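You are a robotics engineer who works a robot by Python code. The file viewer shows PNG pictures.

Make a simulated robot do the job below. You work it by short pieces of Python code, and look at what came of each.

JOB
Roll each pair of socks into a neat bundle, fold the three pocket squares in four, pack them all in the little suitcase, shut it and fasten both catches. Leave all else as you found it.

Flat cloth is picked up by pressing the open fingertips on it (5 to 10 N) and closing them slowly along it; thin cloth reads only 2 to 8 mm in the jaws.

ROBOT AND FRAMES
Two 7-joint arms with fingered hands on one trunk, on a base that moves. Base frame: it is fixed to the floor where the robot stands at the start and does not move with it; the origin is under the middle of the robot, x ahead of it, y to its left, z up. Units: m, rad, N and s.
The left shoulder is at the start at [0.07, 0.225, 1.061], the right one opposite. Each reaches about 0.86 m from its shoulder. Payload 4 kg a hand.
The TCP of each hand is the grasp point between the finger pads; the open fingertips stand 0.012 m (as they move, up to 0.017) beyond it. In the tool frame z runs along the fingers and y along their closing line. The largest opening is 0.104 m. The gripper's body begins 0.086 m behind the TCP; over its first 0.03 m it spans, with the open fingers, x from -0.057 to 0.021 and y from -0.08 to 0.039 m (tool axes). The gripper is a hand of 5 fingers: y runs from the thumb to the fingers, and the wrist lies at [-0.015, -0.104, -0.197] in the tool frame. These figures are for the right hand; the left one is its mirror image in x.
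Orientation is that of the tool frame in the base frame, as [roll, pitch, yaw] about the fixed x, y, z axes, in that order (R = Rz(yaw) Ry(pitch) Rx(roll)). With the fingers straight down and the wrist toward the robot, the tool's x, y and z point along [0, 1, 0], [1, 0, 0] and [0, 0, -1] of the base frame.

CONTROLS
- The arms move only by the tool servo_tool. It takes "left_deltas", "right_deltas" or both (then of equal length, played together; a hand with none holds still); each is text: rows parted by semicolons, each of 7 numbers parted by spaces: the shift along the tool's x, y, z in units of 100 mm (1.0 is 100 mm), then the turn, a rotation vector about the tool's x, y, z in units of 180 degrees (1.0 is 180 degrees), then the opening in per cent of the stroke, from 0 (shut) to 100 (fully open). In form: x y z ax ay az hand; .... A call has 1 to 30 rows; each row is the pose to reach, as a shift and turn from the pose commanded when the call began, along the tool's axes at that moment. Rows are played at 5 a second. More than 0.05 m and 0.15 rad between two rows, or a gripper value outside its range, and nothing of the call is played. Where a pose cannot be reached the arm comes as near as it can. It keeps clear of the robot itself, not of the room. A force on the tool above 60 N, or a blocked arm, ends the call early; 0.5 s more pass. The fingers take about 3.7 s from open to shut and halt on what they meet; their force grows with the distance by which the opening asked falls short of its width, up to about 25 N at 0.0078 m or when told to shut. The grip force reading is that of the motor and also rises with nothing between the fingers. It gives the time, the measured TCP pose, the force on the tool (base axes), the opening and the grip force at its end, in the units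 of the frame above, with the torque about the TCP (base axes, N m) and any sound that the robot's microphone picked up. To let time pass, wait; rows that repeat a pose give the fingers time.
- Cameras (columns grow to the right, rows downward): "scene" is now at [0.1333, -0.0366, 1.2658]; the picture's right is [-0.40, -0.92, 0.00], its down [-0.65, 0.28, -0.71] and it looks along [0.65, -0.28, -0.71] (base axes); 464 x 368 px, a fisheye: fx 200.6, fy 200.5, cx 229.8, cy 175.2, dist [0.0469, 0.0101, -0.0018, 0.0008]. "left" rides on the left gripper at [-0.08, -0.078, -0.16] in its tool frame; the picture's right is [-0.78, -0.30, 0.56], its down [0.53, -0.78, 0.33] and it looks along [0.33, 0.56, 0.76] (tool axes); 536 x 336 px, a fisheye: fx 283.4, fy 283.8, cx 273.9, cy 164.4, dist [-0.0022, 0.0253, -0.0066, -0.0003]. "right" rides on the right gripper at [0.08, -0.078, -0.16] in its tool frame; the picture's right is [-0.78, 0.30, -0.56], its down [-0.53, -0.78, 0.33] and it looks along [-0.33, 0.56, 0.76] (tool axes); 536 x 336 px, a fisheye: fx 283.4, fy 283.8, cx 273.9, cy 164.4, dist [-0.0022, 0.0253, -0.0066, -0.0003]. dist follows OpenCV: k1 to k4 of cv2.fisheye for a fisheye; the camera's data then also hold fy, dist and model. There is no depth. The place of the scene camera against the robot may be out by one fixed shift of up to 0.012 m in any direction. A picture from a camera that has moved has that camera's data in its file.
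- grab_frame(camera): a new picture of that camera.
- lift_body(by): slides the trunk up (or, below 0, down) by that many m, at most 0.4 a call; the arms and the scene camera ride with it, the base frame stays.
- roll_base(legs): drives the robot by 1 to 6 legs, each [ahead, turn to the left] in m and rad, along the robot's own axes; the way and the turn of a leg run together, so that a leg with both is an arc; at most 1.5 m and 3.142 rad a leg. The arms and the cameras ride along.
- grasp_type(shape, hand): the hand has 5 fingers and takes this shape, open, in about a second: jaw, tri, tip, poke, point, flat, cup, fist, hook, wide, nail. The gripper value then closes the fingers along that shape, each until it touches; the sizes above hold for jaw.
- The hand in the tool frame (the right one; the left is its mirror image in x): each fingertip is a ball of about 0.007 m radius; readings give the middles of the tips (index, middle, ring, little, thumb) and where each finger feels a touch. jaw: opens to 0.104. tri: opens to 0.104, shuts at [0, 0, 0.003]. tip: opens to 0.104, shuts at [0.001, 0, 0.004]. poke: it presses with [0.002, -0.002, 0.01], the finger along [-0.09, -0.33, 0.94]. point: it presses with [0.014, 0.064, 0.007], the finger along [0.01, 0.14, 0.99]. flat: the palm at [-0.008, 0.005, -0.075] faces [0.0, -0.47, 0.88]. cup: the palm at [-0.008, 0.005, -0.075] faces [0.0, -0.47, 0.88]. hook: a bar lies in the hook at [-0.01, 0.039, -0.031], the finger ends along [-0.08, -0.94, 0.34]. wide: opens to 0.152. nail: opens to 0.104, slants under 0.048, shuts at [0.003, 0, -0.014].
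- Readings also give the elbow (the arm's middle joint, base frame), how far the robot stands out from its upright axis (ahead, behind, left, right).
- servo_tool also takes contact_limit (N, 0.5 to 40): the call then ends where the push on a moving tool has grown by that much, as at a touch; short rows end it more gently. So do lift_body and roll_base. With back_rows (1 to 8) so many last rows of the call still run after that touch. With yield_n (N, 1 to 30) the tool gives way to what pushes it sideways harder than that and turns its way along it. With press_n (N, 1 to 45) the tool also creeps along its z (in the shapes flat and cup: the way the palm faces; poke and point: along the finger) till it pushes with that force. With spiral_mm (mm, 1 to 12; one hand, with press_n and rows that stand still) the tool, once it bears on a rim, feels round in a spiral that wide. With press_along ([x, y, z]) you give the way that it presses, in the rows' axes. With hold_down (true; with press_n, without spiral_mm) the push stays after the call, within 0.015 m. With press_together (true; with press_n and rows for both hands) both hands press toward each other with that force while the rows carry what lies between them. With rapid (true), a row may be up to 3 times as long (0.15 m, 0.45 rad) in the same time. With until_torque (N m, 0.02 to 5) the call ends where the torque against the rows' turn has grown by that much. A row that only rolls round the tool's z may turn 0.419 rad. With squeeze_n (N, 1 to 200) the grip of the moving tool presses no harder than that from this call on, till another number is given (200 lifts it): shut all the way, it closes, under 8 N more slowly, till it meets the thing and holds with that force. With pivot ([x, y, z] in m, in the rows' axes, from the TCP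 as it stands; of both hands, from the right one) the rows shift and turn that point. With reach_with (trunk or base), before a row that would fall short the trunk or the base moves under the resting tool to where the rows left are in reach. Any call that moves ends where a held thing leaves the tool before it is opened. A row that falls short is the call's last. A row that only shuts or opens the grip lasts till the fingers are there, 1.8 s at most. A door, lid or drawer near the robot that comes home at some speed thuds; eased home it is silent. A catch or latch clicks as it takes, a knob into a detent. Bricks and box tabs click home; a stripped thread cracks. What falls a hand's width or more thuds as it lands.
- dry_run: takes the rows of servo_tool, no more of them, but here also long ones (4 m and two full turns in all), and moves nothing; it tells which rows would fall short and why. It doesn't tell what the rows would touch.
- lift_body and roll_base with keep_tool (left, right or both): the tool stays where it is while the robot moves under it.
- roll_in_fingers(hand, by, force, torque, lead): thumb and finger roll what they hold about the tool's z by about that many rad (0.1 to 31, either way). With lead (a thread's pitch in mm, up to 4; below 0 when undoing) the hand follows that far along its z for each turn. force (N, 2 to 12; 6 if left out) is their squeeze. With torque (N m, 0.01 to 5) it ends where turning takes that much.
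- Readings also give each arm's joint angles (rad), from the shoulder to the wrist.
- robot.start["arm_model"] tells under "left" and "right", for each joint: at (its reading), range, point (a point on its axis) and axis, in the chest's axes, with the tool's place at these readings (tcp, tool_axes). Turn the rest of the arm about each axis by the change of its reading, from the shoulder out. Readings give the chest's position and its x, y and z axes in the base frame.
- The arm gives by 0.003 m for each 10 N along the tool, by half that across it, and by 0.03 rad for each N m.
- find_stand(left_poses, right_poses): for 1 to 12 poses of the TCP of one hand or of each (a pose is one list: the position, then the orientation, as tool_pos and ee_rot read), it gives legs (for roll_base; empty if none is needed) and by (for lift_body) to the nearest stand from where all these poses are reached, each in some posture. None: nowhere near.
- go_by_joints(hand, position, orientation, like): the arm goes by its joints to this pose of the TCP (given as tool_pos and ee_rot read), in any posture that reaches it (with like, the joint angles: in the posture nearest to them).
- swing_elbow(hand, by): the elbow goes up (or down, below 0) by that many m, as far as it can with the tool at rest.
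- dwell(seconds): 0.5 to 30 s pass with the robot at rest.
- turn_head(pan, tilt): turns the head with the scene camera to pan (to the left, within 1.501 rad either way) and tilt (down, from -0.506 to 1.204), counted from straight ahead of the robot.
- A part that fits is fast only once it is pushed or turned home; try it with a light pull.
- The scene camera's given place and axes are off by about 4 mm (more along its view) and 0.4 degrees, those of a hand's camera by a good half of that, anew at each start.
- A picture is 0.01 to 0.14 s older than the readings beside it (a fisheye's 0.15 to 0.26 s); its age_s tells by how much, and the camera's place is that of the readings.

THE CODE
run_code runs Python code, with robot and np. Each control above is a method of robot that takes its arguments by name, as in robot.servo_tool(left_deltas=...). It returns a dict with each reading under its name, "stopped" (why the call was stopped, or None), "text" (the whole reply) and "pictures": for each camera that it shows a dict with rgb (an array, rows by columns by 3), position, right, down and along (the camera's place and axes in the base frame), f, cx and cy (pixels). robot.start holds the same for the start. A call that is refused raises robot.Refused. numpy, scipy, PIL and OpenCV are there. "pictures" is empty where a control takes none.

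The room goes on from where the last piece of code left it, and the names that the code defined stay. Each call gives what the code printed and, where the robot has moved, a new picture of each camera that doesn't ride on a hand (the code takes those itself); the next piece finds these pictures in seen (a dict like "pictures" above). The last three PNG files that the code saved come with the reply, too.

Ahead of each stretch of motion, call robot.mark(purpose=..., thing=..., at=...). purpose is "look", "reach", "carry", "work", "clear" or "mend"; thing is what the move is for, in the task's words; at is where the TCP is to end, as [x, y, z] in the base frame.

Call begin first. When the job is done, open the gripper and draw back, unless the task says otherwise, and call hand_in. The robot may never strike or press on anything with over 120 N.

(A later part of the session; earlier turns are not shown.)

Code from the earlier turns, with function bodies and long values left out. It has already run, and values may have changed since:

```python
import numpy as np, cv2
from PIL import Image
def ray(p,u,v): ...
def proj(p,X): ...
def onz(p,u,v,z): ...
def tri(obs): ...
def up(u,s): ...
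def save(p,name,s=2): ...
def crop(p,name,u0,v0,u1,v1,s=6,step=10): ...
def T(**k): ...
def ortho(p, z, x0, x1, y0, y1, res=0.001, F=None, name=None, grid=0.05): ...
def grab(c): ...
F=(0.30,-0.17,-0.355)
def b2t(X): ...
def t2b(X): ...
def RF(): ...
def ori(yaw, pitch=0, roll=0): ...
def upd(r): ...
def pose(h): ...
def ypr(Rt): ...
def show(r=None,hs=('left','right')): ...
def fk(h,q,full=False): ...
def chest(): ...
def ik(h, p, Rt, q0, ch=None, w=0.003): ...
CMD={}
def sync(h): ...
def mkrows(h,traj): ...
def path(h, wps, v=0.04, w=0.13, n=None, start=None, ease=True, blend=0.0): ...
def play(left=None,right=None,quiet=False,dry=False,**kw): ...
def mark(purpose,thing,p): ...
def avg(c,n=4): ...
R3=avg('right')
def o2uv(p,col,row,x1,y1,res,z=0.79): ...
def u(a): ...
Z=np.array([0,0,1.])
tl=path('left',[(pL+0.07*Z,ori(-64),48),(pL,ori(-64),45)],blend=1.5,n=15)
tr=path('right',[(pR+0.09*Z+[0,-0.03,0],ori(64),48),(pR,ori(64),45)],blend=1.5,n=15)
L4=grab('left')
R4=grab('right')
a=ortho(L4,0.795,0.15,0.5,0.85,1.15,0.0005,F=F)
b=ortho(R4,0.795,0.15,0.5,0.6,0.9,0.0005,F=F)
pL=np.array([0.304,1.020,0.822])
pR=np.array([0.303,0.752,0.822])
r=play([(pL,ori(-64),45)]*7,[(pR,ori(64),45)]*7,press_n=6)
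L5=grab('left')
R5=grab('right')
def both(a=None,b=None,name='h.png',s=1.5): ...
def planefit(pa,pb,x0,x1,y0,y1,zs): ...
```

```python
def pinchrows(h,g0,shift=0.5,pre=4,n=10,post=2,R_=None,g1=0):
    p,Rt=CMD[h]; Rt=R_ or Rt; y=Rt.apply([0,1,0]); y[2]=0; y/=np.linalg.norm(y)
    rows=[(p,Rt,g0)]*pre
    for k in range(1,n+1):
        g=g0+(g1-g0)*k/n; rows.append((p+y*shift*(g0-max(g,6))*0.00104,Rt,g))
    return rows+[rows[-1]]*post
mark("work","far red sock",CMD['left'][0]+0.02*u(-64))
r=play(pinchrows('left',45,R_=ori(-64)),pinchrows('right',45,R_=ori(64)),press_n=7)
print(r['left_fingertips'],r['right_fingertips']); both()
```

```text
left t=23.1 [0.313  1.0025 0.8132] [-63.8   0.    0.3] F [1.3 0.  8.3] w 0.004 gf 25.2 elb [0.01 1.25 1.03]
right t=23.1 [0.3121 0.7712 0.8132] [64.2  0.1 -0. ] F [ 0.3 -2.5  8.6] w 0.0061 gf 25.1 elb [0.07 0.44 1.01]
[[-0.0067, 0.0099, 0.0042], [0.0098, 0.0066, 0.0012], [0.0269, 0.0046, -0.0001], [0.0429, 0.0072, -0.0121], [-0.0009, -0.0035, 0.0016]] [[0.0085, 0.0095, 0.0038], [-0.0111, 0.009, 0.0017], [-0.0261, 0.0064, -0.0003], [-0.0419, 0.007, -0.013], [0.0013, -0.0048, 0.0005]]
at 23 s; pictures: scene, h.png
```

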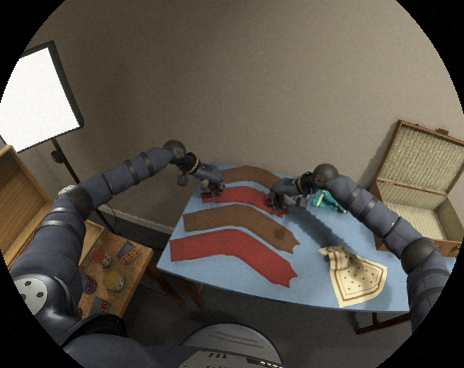

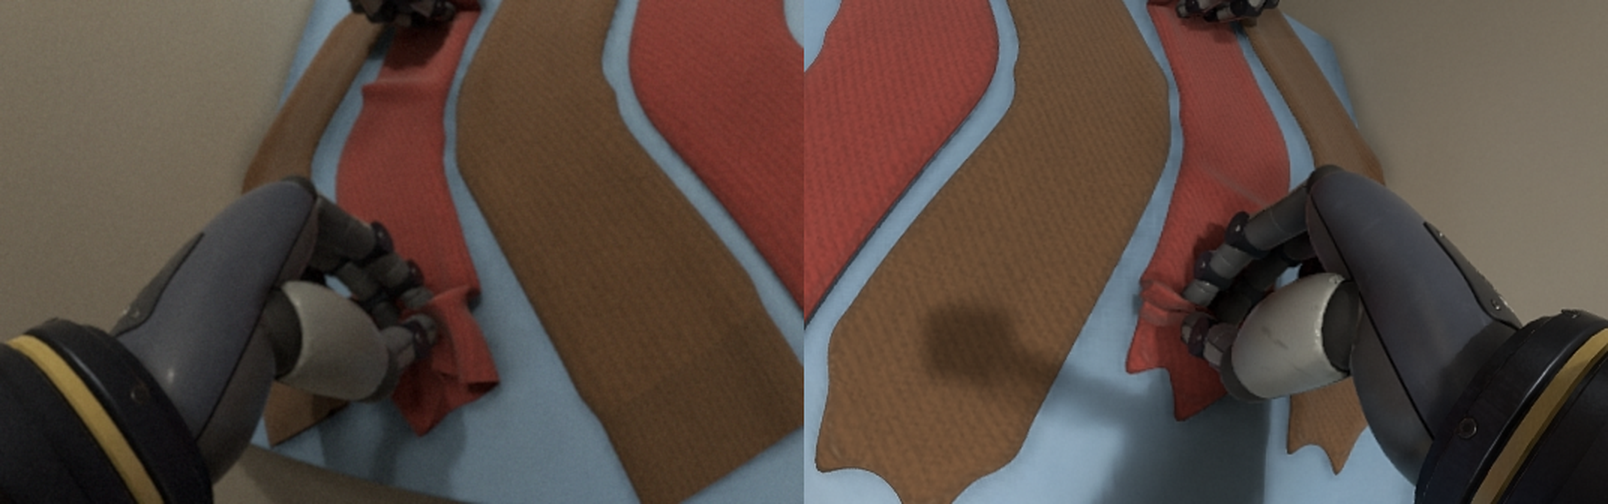

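```python
pL0=np.array([0.313,1.0025,0.8132]); pR0=np.array([0.312,0.771,0.8132])
def off(p,dx,dz,dy=0): return p+np.array([dx,dy,dz])
mark("carry","far red sock",off(pL0,-0.12,0.14))
W=[(0.005,0.03),(0.025,0.10),(0.0,0.145),(-0.12,0.145)]
r=play(path('left',[(off(pL0,a,b,0.004),ori(-64),0) for a,b in W],v=0.03,blend=1),path('right',[(off(pR0,a,b,-0.004),ori(64),0) for a,b in W],v=0.03,blend=1))
L6,R6=both(); S6=grab('scene'); crop(S6,'c.png',140,120,360,310,5)
```

```text
left t=25.8 [0.1938 1.006  0.9544] [-64.3  -0.   -0.1] F [ 2.2 -1.   0. ] w 0.0025 gf 24.7 elb [-0.06  1.32  1.09]
right t=25.8 [0.192  0.7664 0.9536] [63.7 -0.2  0.1] F [0.6 0.1 0.4] w 0.0 gf 25.2 elb [0.06 0.39 1.07]
at 26 s; pictures: scene, h.png, c.png
```

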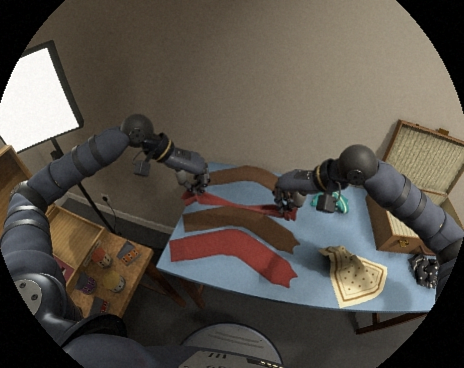

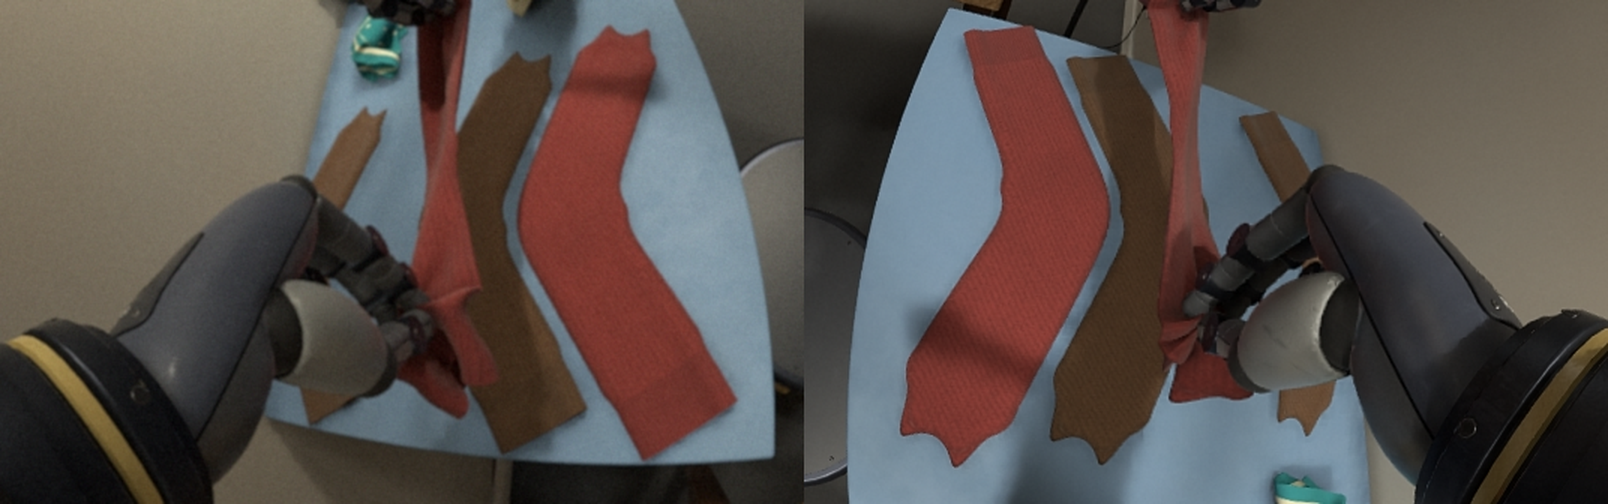

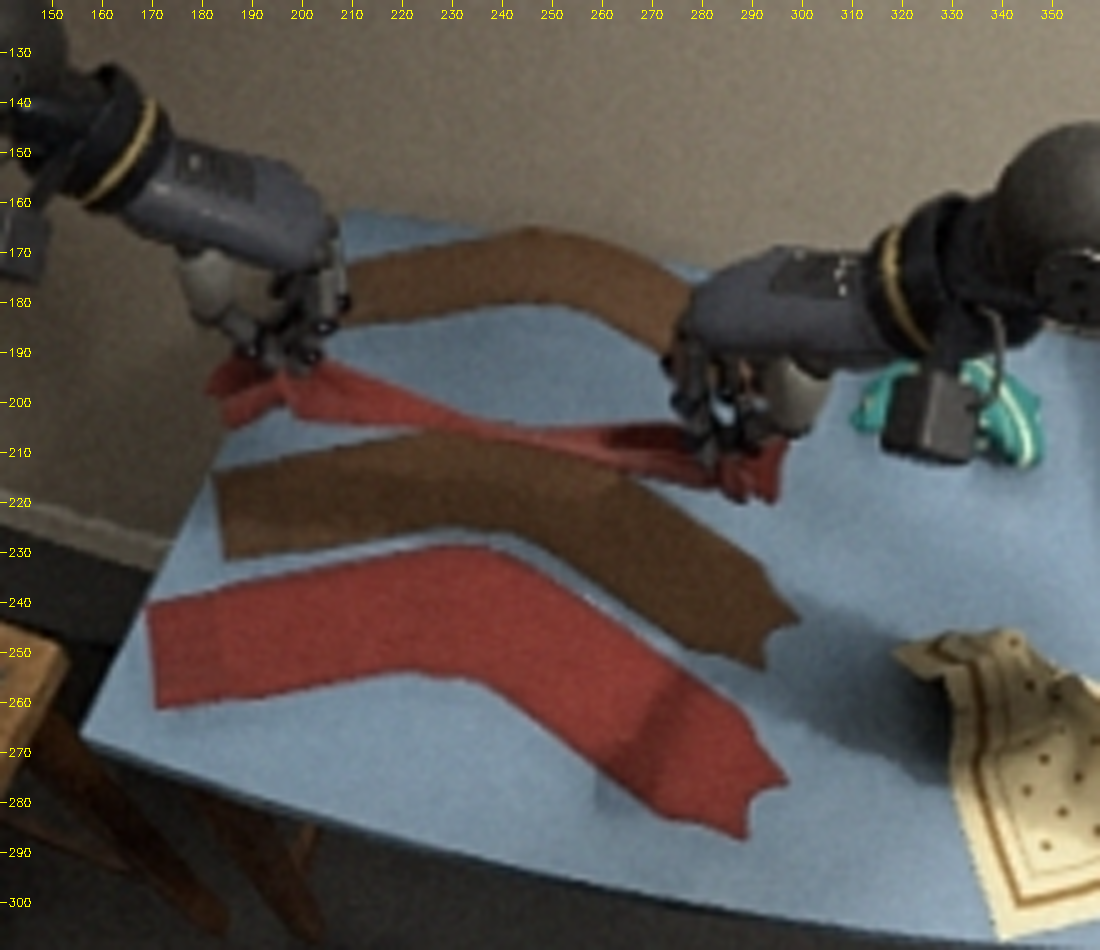

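```python
W=[(-0.165,0.11),(-0.178,0.078),(-0.203,0.045),(-0.217,0.015),(-0.2175,0.006)]
mark("carry","far red sock",off(pL0,-0.2175,0.006))
tl=path('left',[(off(pL0,a,b,0.005),ori(-64),0) for a,b in W],v=0.02,blend=0.7)
tr=path('right',[(off(pR0,a,b,-0.003),ori(64),0) for a,b in W],v=0.02,blend=0.7)
r=play(tl,tr)
L6,R6=both(); S6=grab('scene'); ortho(S6,0.803,-0.05,0.45,0.55,1.2,0.0007,F=F,name='o.png')
```

```text
left t=29.0 [0.095  1.0079 0.8168] [-64.3  -0.   -0.1] F [2.2 1.  3.3] w 0.0025 gf 25.1 elb [-0.13  1.34  1.08]
right t=29.0 [0.0941 0.7683 0.8176] [63.8  0.  -0.1] F [ 0.6 -0.2  7.4] w 0.0 gf 25.4 elb [0.   0.36 1.  ]
at 29 s; pictures: scene, h.png, o.png
```

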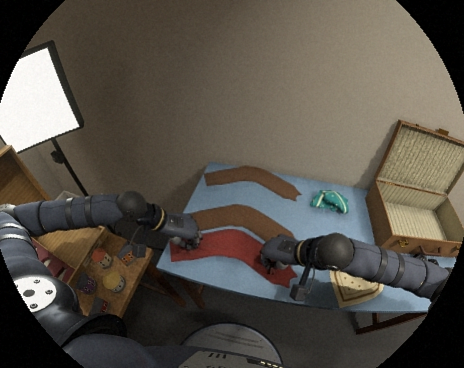

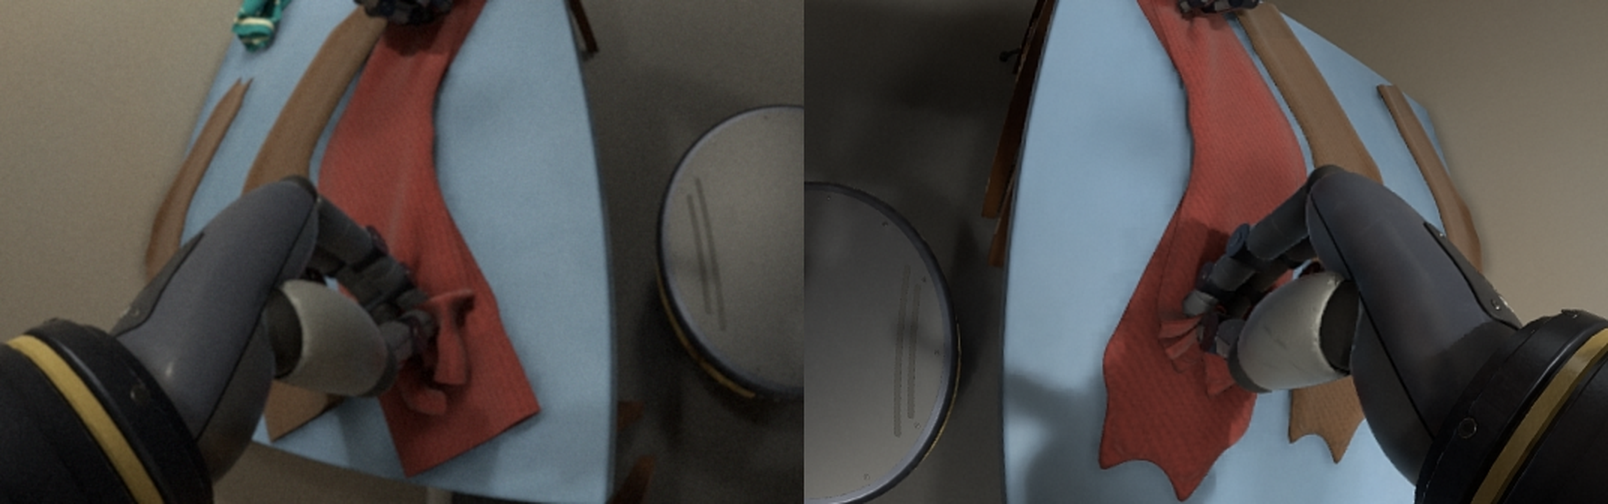

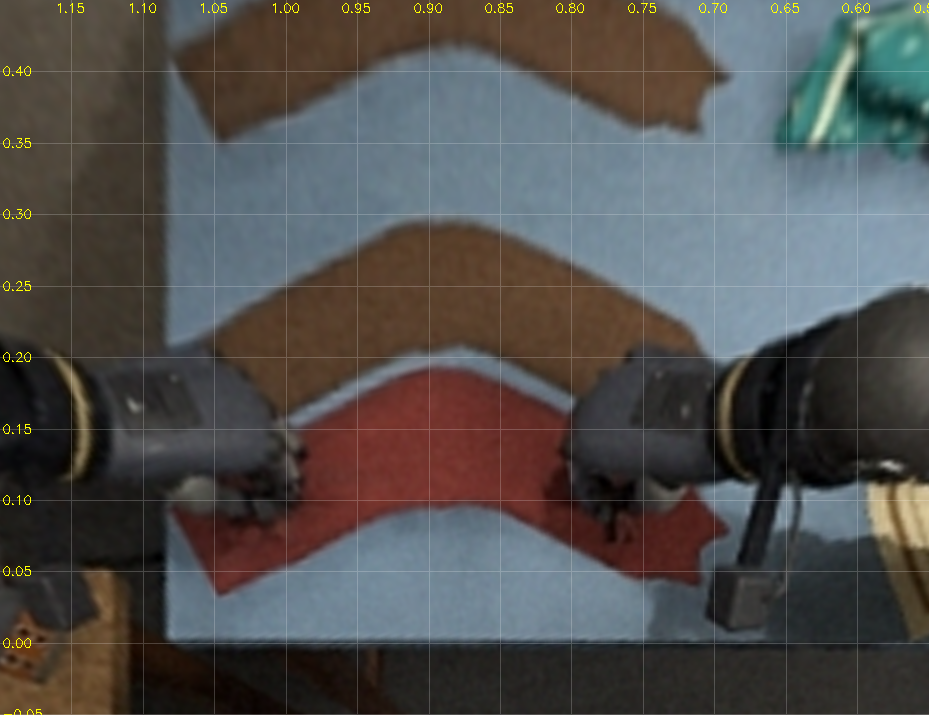

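```python
def openrows(h,g1=45,shift=0.5,n=9,dz=0.0,lag=1,post=1):
    p,Rt=CMD[h]; y=Rt.apply([0,1,0]); y[2]=0; y/=np.linalg.norm(y); rows=[]
    for k in range(1,n+1+lag):
        g=g1*min(k,n)/n; gs=g1*max(0,k-lag)/n
        rows.append((p-y*shift*gs*0.00104+Z*dz*min(1,k/2),Rt,g))
    return rows+[rows[-1]]*post
tl=openrows('left',dz=0.0,post=0); tr=openrows('right',dz=0.0008,post=0)
for t in (tl,tr):
    p,Rt,g=t[-1]; t+=[(p+Z*0.012,Rt,g),(p+Z*0.03,Rt,g)]
mark("clear","far red sock",tl[-1][0])
r=play(tl,tr)
L6,R6=both(); S6=grab('scene')
a=ortho(L6,0.803,-0.02,0.3,0.85,1.15,0.0005,F=F); b=ortho(R6,0.803,-0.02,0.3,0.62,0.92,0.0005,F=F)
Image.fromarray(np.hstack([a,b])).save('o.png')
```

```text
left t=33.2 [0.0853 1.0291 0.8468] [-64.2  -0.1  -0.2] F [ 0.4 -1.3  0.3] w 0.0467 gf 0.1 elb [-0.15  1.35  1.1 ]
right t=33.2 [0.0838 0.747  0.8463] [63.7 -0.1  0. ] F [ 0.9 -0.  -1.8] w 0.0477 gf 0.1 elb [-0.01  0.34  1.02]
at 33 s; pictures: scene, h.png, o.png
```

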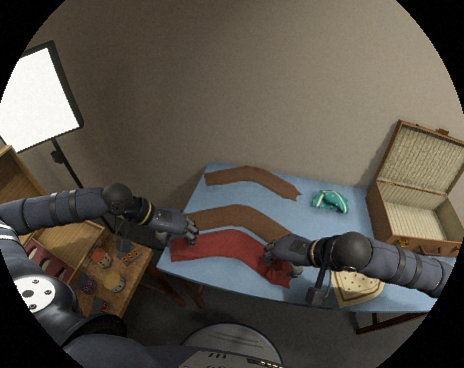

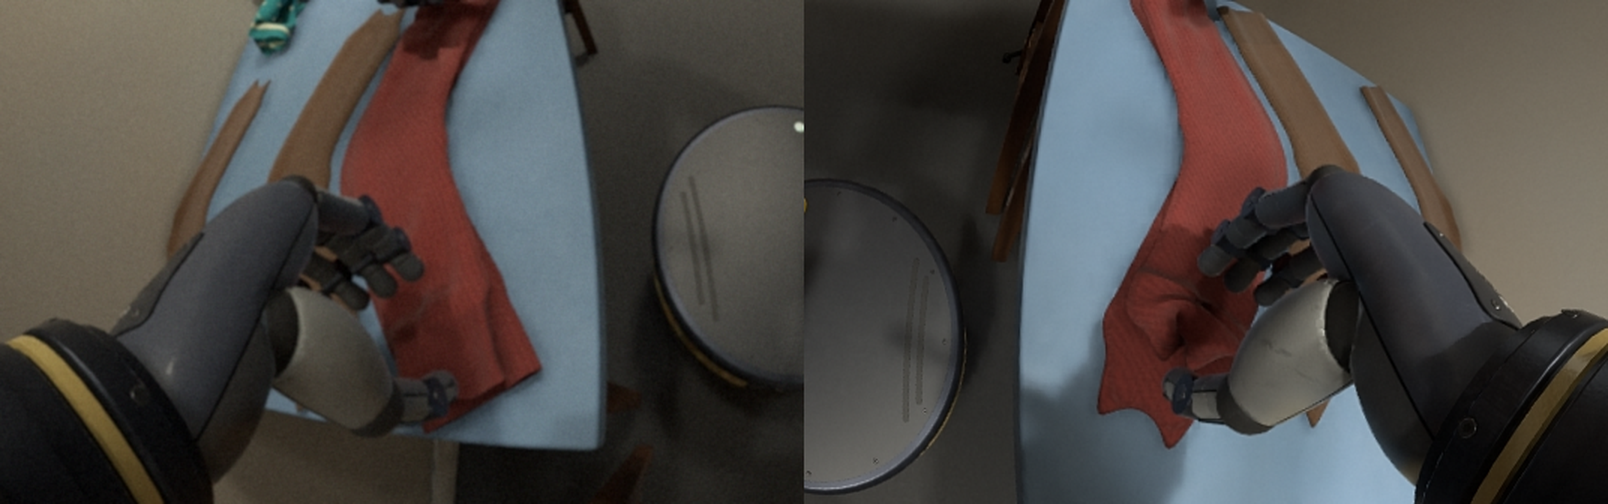

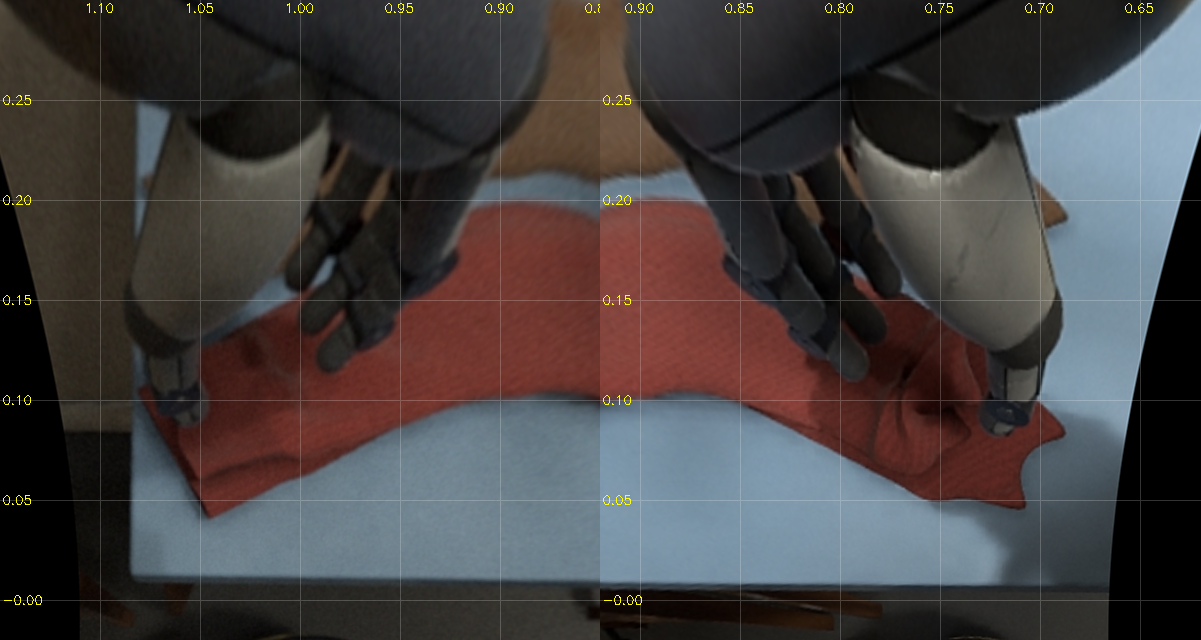

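```python
p=np.array([0.082,0.737,0.817])
mark("reach","red socks' toes",p)
r=play(right=path('right',[(p+0.015*Z,ori(64,5),60),(p,ori(64,5),60)],n=4),quiet=True)
def pinchrows(h,g0,shift=0.5,pre=4,n=10,post=2,R_=None,g1=0,lag=1,gend=8):
    p,Rt=CMD[h]; Rt=R_ or Rt; y=Rt.apply([0,1,0]); y[2]=0; y/=np.linalg.norm(y)
    rows=[(p,Rt,g0)]*pre
    for k in range(1,n+1+post):
        g=g0+(g1-g0)*min(k,n)/n; gs=g0+(g1-g0)*min(max(k-lag,0),n)/n
        rows.append((p+y*shift*(g0-max(gs,gend))*0.00104,Rt,g))
    return rows
mark("work","red socks' toes",p+0.025*u(64))
r=play(right=pinchrows('right',60,n=12,gend=12),press_n=5)
print(r['right_fingertips'])
def zoom(c,name,box=None,s=3):
    p=grab(c); box=box or (0,0,p['rgb'].shape[1],p['rgb'].shape[0])
    q=dict(p); im=p['rgb'].astype(float)/255; q['rgb']=(np.clip(im*1.25,0,1)**0.8*255).astype(np.uint8)
    crop(q,name,*box,s=s,step=20); return p
R7=zoom('right','r.png',(100,60,420,336),4)
```

```text
right t=39.6 [0.0926 0.7599 0.8153] [63.7  4.9 -0. ] F [-0.1  0.2  4.7] w 0.0 gf 25.0 elb [-0.02  0.34  1.  ]
[[0.0066, 0.0082, 0.0055], [-0.0113, 0.0089, 0.0049], [-0.0284, 0.0001, -0.0002], [-0.0434, 0.0012, -0.0114], [0.0, -0.0089, 0.0036]]
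at 40 s; pictures: scene, r.png
```

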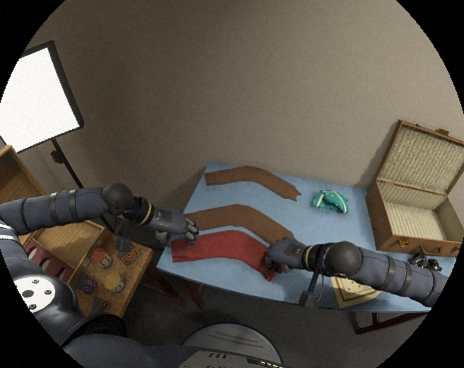

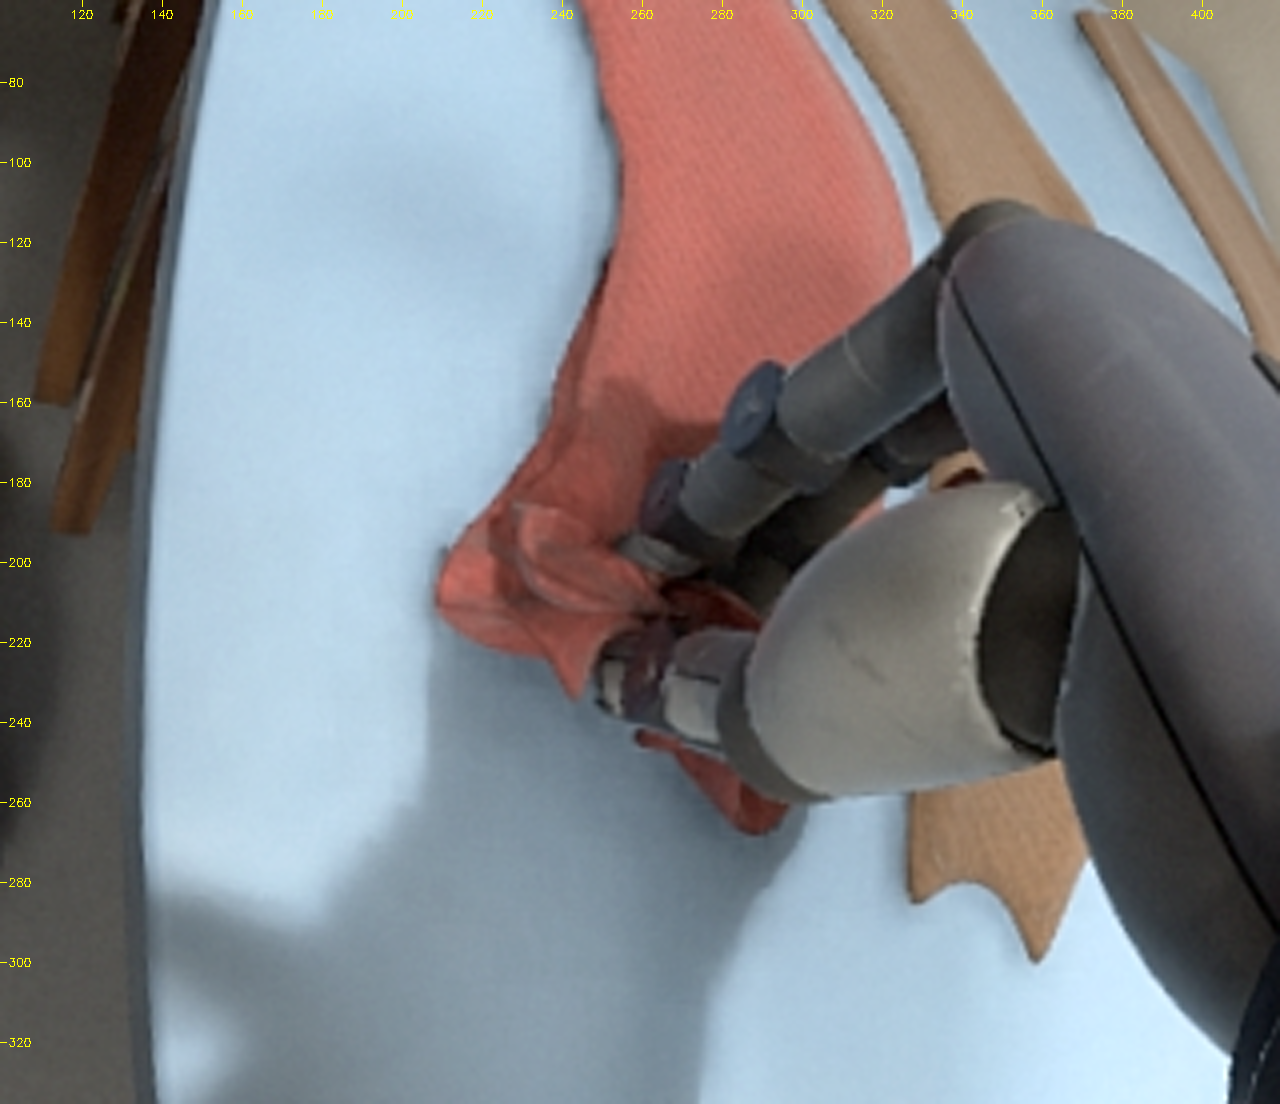

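```python
p0=CMD['right'][0].copy()
W=[(0.004,0.016,-5),(0.018,0.032,-25),(0.038,0.032,-43),(0.052,0.018,-55)]
tr=path('right',[(p0+s*u(64)+z*Z,ori(64,a),0) for s,z,a in W],v=0.015,w=0.13)
play(right=tr,dry=True)
mark("work","red socks",tr[-1][0])
r=play(right=tr); print(r['right_joint angles'])
R7=zoom('right','r.png',(100,40,420,336),4); L7=zoom('left','l.png',(150,0,450,250),4)
```

```text
every row is in reach
right fingertips at the last pose, as now bent (base frame): [[0.685, 0.55, 0.821], [0.697, 0.539, 0.821], [0.707, 0.526, 0.831], [0.726, 0.523, 0.836], [0.682, 0.539, 0.836]]
right t=43.4 [0.115  0.8069 0.8316] [ 64.5 -55.1   0.5] F [-2.7 -1.2 -1.1] w 0.0 gf 25.2 elb [0.12 0.59 1.06]
[1.326, 0.04, -1.618, 1.461, 1.44, -1.787, 0.332]
at 43 s; pictures: scene, r.png, l.png
```

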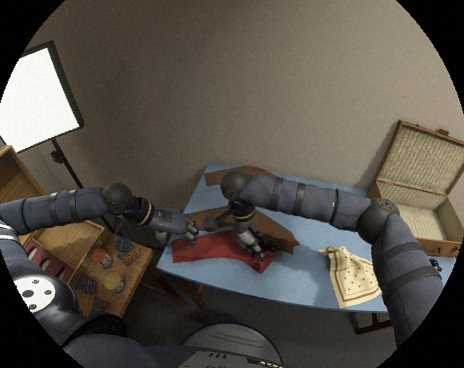

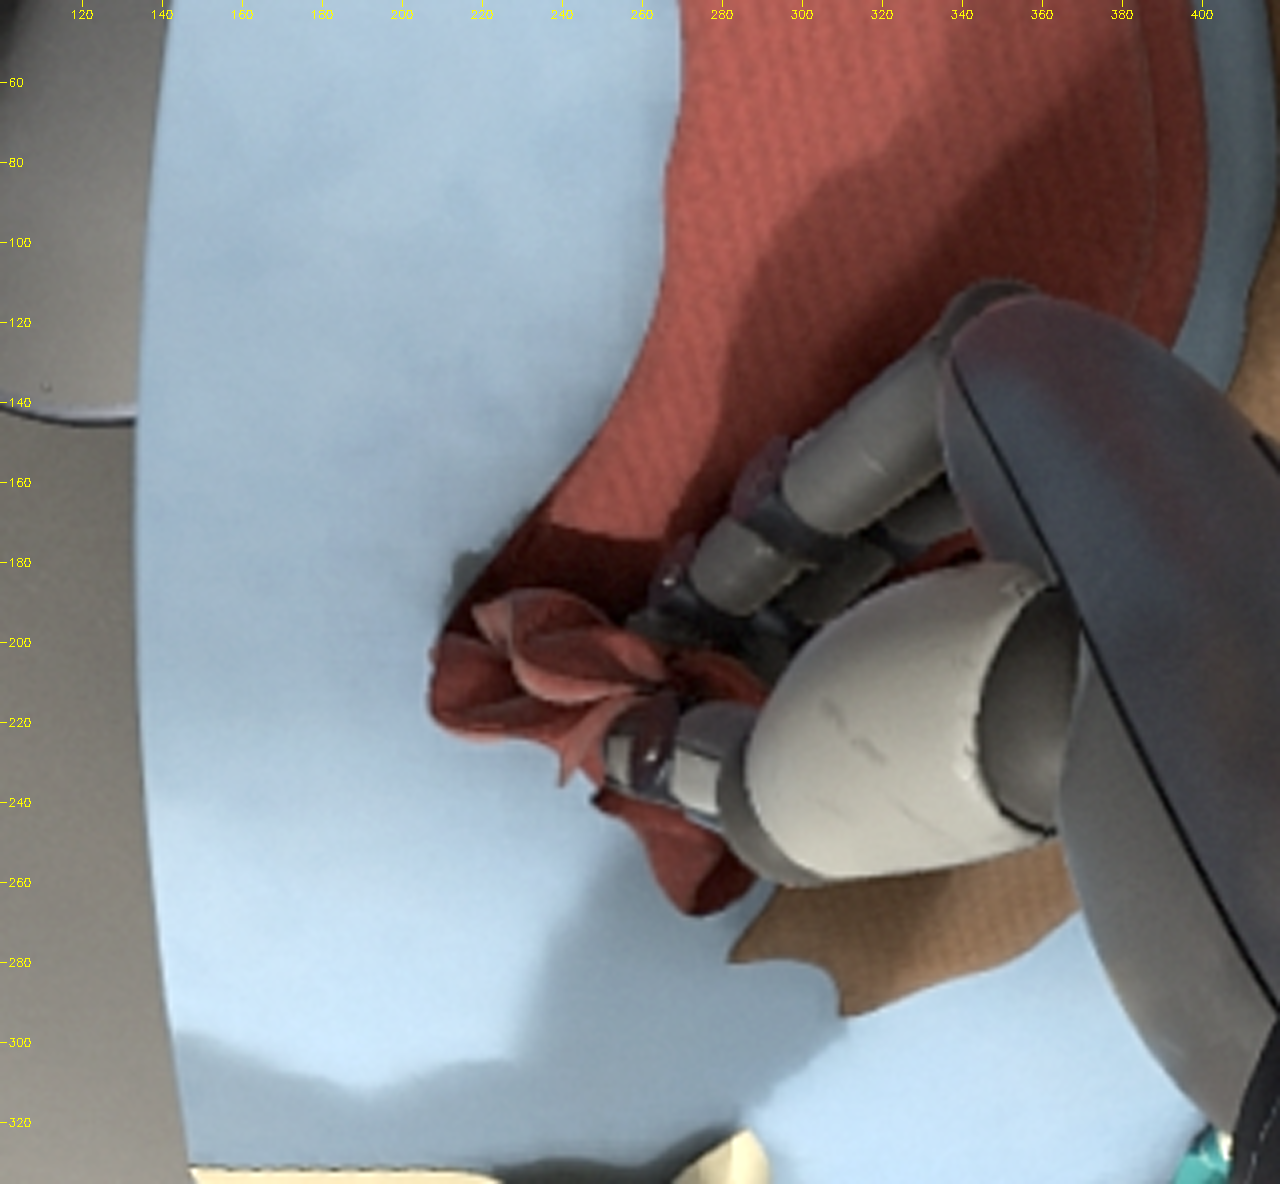

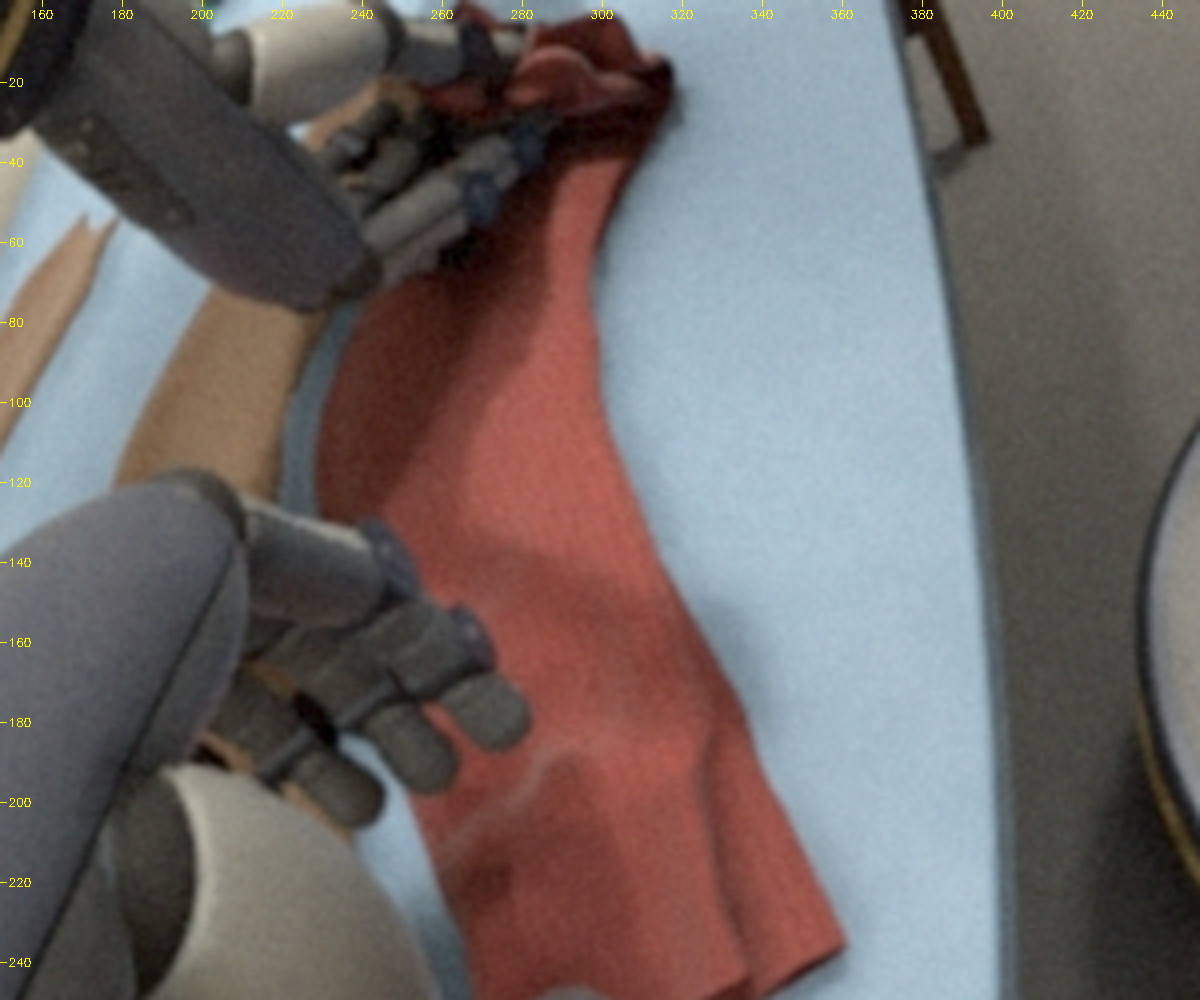

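```python
p=CMD['right'][0]+0.012*u(64)-0.004*Z; Rt=ori(64,-55); yt=Rt.apply([0,1,0])
tr=[(CMD['right'][0]+0.006*u(64)-0.002*Z,Rt,0),(p,Rt,0),(p-0.002*yt,Rt,8),(p-0.005*yt,Rt,16),(p-0.008*yt,Rt,22)]
q=tr[-1][0]
tr+=path('right',[(q+0.025*u(64)+0.008*Z,Rt,24),(q+0.03*u(64)+0.045*Z,ori(64,-35),30)],v=0.018,start=tr[-1])
mark("clear","red socks",tr[-1][0])
r=play(right=tr)
R7=zoom('right','r.png',(100,40,420,336),4); L7=zoom('left','l.png',(150,0,450,250),4)
S7=grab('scene'); ortho(S7,0.81,-0.05,0.35,0.6,1.15,0.0005,F=F,name='o.png')
```

```text
right t=46.0 [0.1315 0.8397 0.8786] [ 64.5 -34.9   0.3] F [-0.5 -0.2 -2.2] w 0.0304 gf 0.0 elb [0.12 0.55 1.08]
at 46 s; pictures: scene, r.png, l.png, o.png
```

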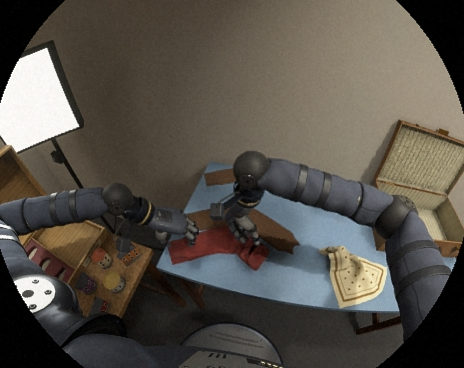

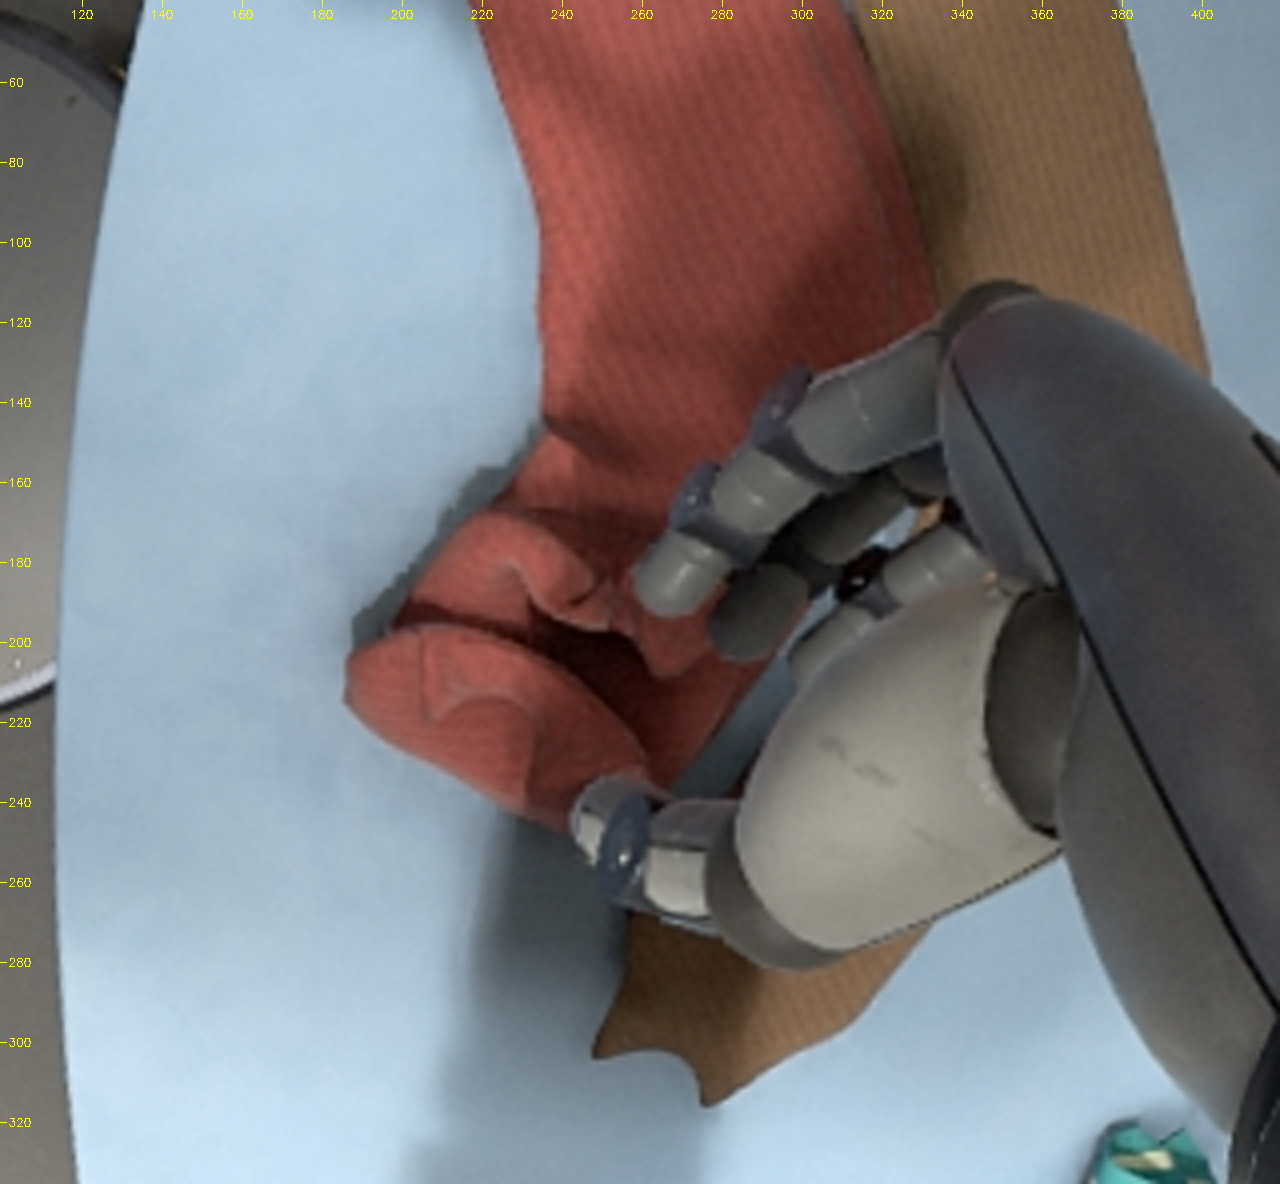

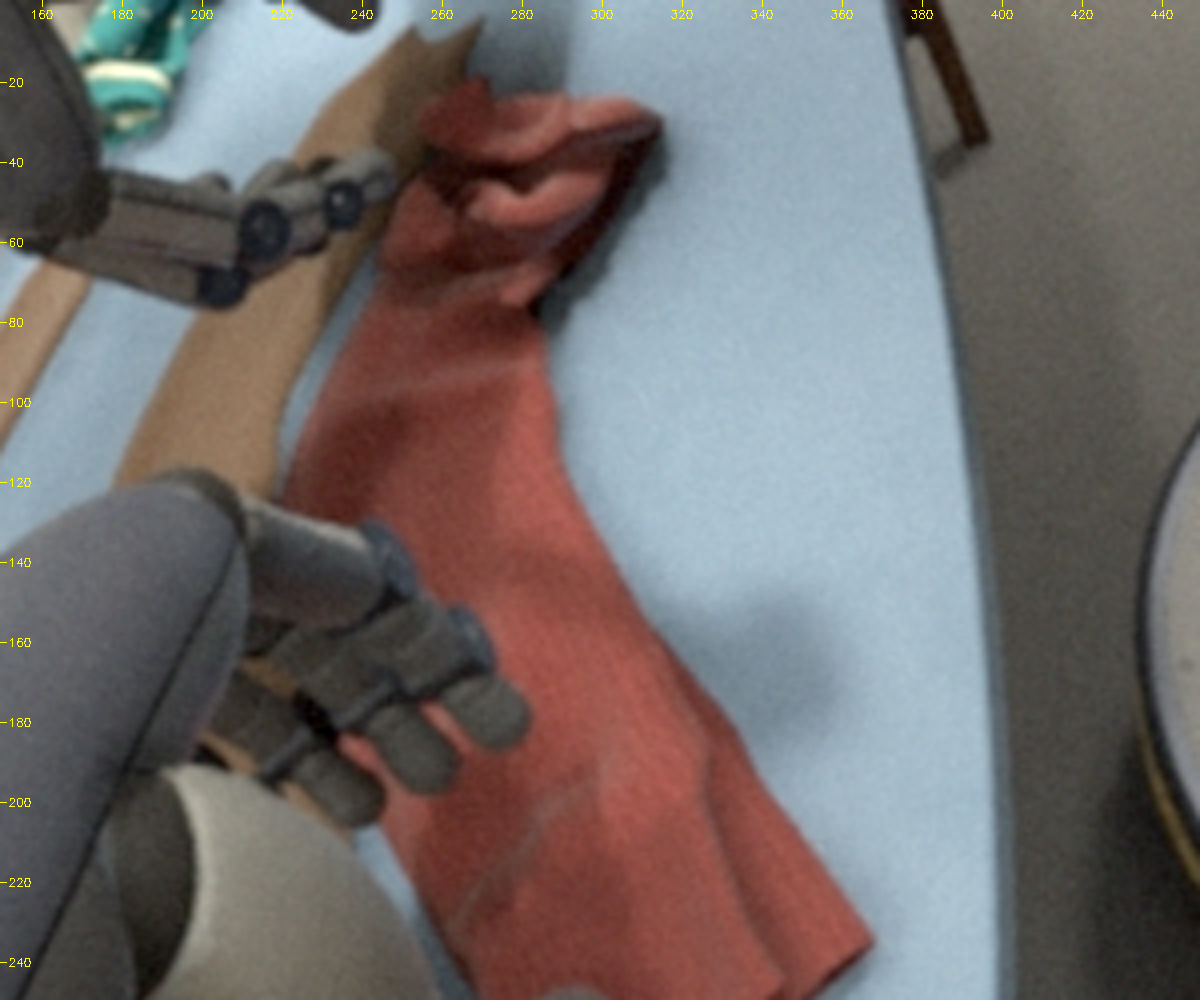

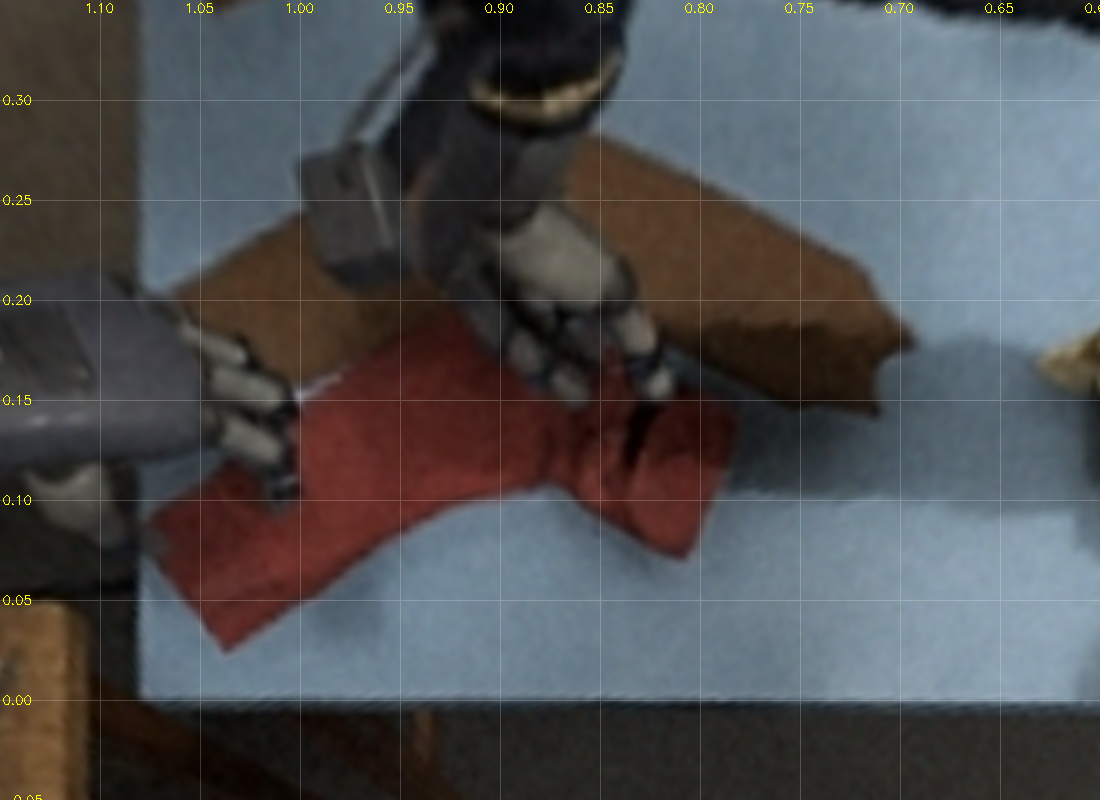

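```python
SOFF=RF().apply([0.001,0.001,0.008])
_grab=lambda c: robot.grab_frame(camera=c)['pictures'][c]
def grab(c):
    p=dict(_grab(c))
    if c=='scene': p['position']=np.array(p['position'])+SOFF
    return p
def T2(*obs):
    X,e=tri(obs); print(np.round(b2t(X),4),np.round(e,4)); return b2t(X)
T2((R7,186.5,206),(L7,315,31))
T2((R7,198,197),(L7,305,36))
T2((R7,252,195),(L7,266,50))
T2((R7,223,168),(L7,283,57))
T2((R7,236,147),(L7,281,76))
S7=grab('scene')
def bright(im): return (np.clip(im.astype(float)/255*1.25,0,1)**0.8*255).astype(np.uint8)
def orth3(ps,z,x0,x1,y0,y1,res=0.0005,name='o.png',grid=0.025):
    ims=[]
    for p in ps:
        q=dict(p); q['rgb']=bright(p['rgb']); ims.append(ortho(q,z,x0,x1,y0,y1,res,F=F,grid=grid))
    Image.fromarray(np.hstack(ims)).save(name)
orth3([L7,S7,R7],0.815,0.0,0.25,0.73,0.96)
```

```text
[0.0779 0.8181 0.8085] [0.0001 0.0001]
[0.0868 0.8297 0.816 ] [0.0003 0.0003]
[0.1318 0.8388 0.8252] [0.0006 0.0006]
[0.1054 0.8603 0.8258] [0.0015 0.0015]
[0.114  0.8774 0.8164] [0.0001 0.0001]
at 46 s; pictures: o.png
```

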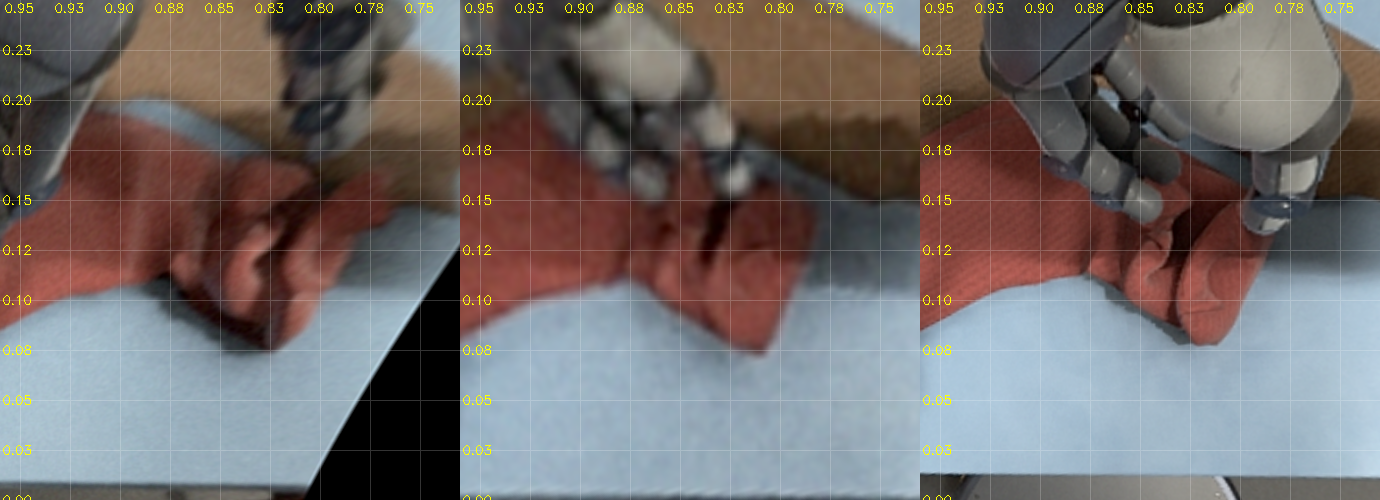

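```python
robot_sq=dict(squeeze_n=10)
p=np.array([0.113,0.806,0.8175]); Rt=ori(69,20)
tr=path('right',[(p+0.035*Z-0.004*u(69),ori(69,12),34),(p,Rt,34)],v=0.02,blend=0.6)
tl=path('left',[(np.array([0.06,1.16,0.90]),ori(-70,10),45)],n=len(tr))
play(tl,tr,dry=True)
mark("reach","red socks",p)
r=play(tl,tr)
R7=zoom('right','r.png',(100,40,420,336),4)
```

```text
every row is in reach
left fingertips at the last pose, as now bent (base frame): [[0.754, 0.867, 0.899], [0.771, 0.866, 0.899], [0.787, 0.866, 0.903], [0.803, 0.866, 0.915], [0.761, 0.927, 0.89]]
right fingertips at the last pose, as now bent (base frame): [[0.695, 0.567, 0.819], [0.709, 0.556, 0.819], [0.721, 0.544, 0.823], [0.73, 0.532, 0.835], [0.672, 0.531, 0.805]]
left t=48.8 [0.0606 1.16   0.8982] [-70.2   9.7  -0.4] F [ 2.2 -1.   0.2] w 0.0467 gf 0.1 elb [-0.26  1.35  1.18]
right t=48.8 [0.1114 0.8051 0.8201] [69.4 19.9 -0.1] F [ 0.4 -4.9 11.9] w 0.035 gf 0.1 elb [-0.02  0.35  0.98]
   right_touch [None, None, None, None, [0.0026, -0.0262, 0.0124]]
at 49 s; pictures: scene, r.png
```

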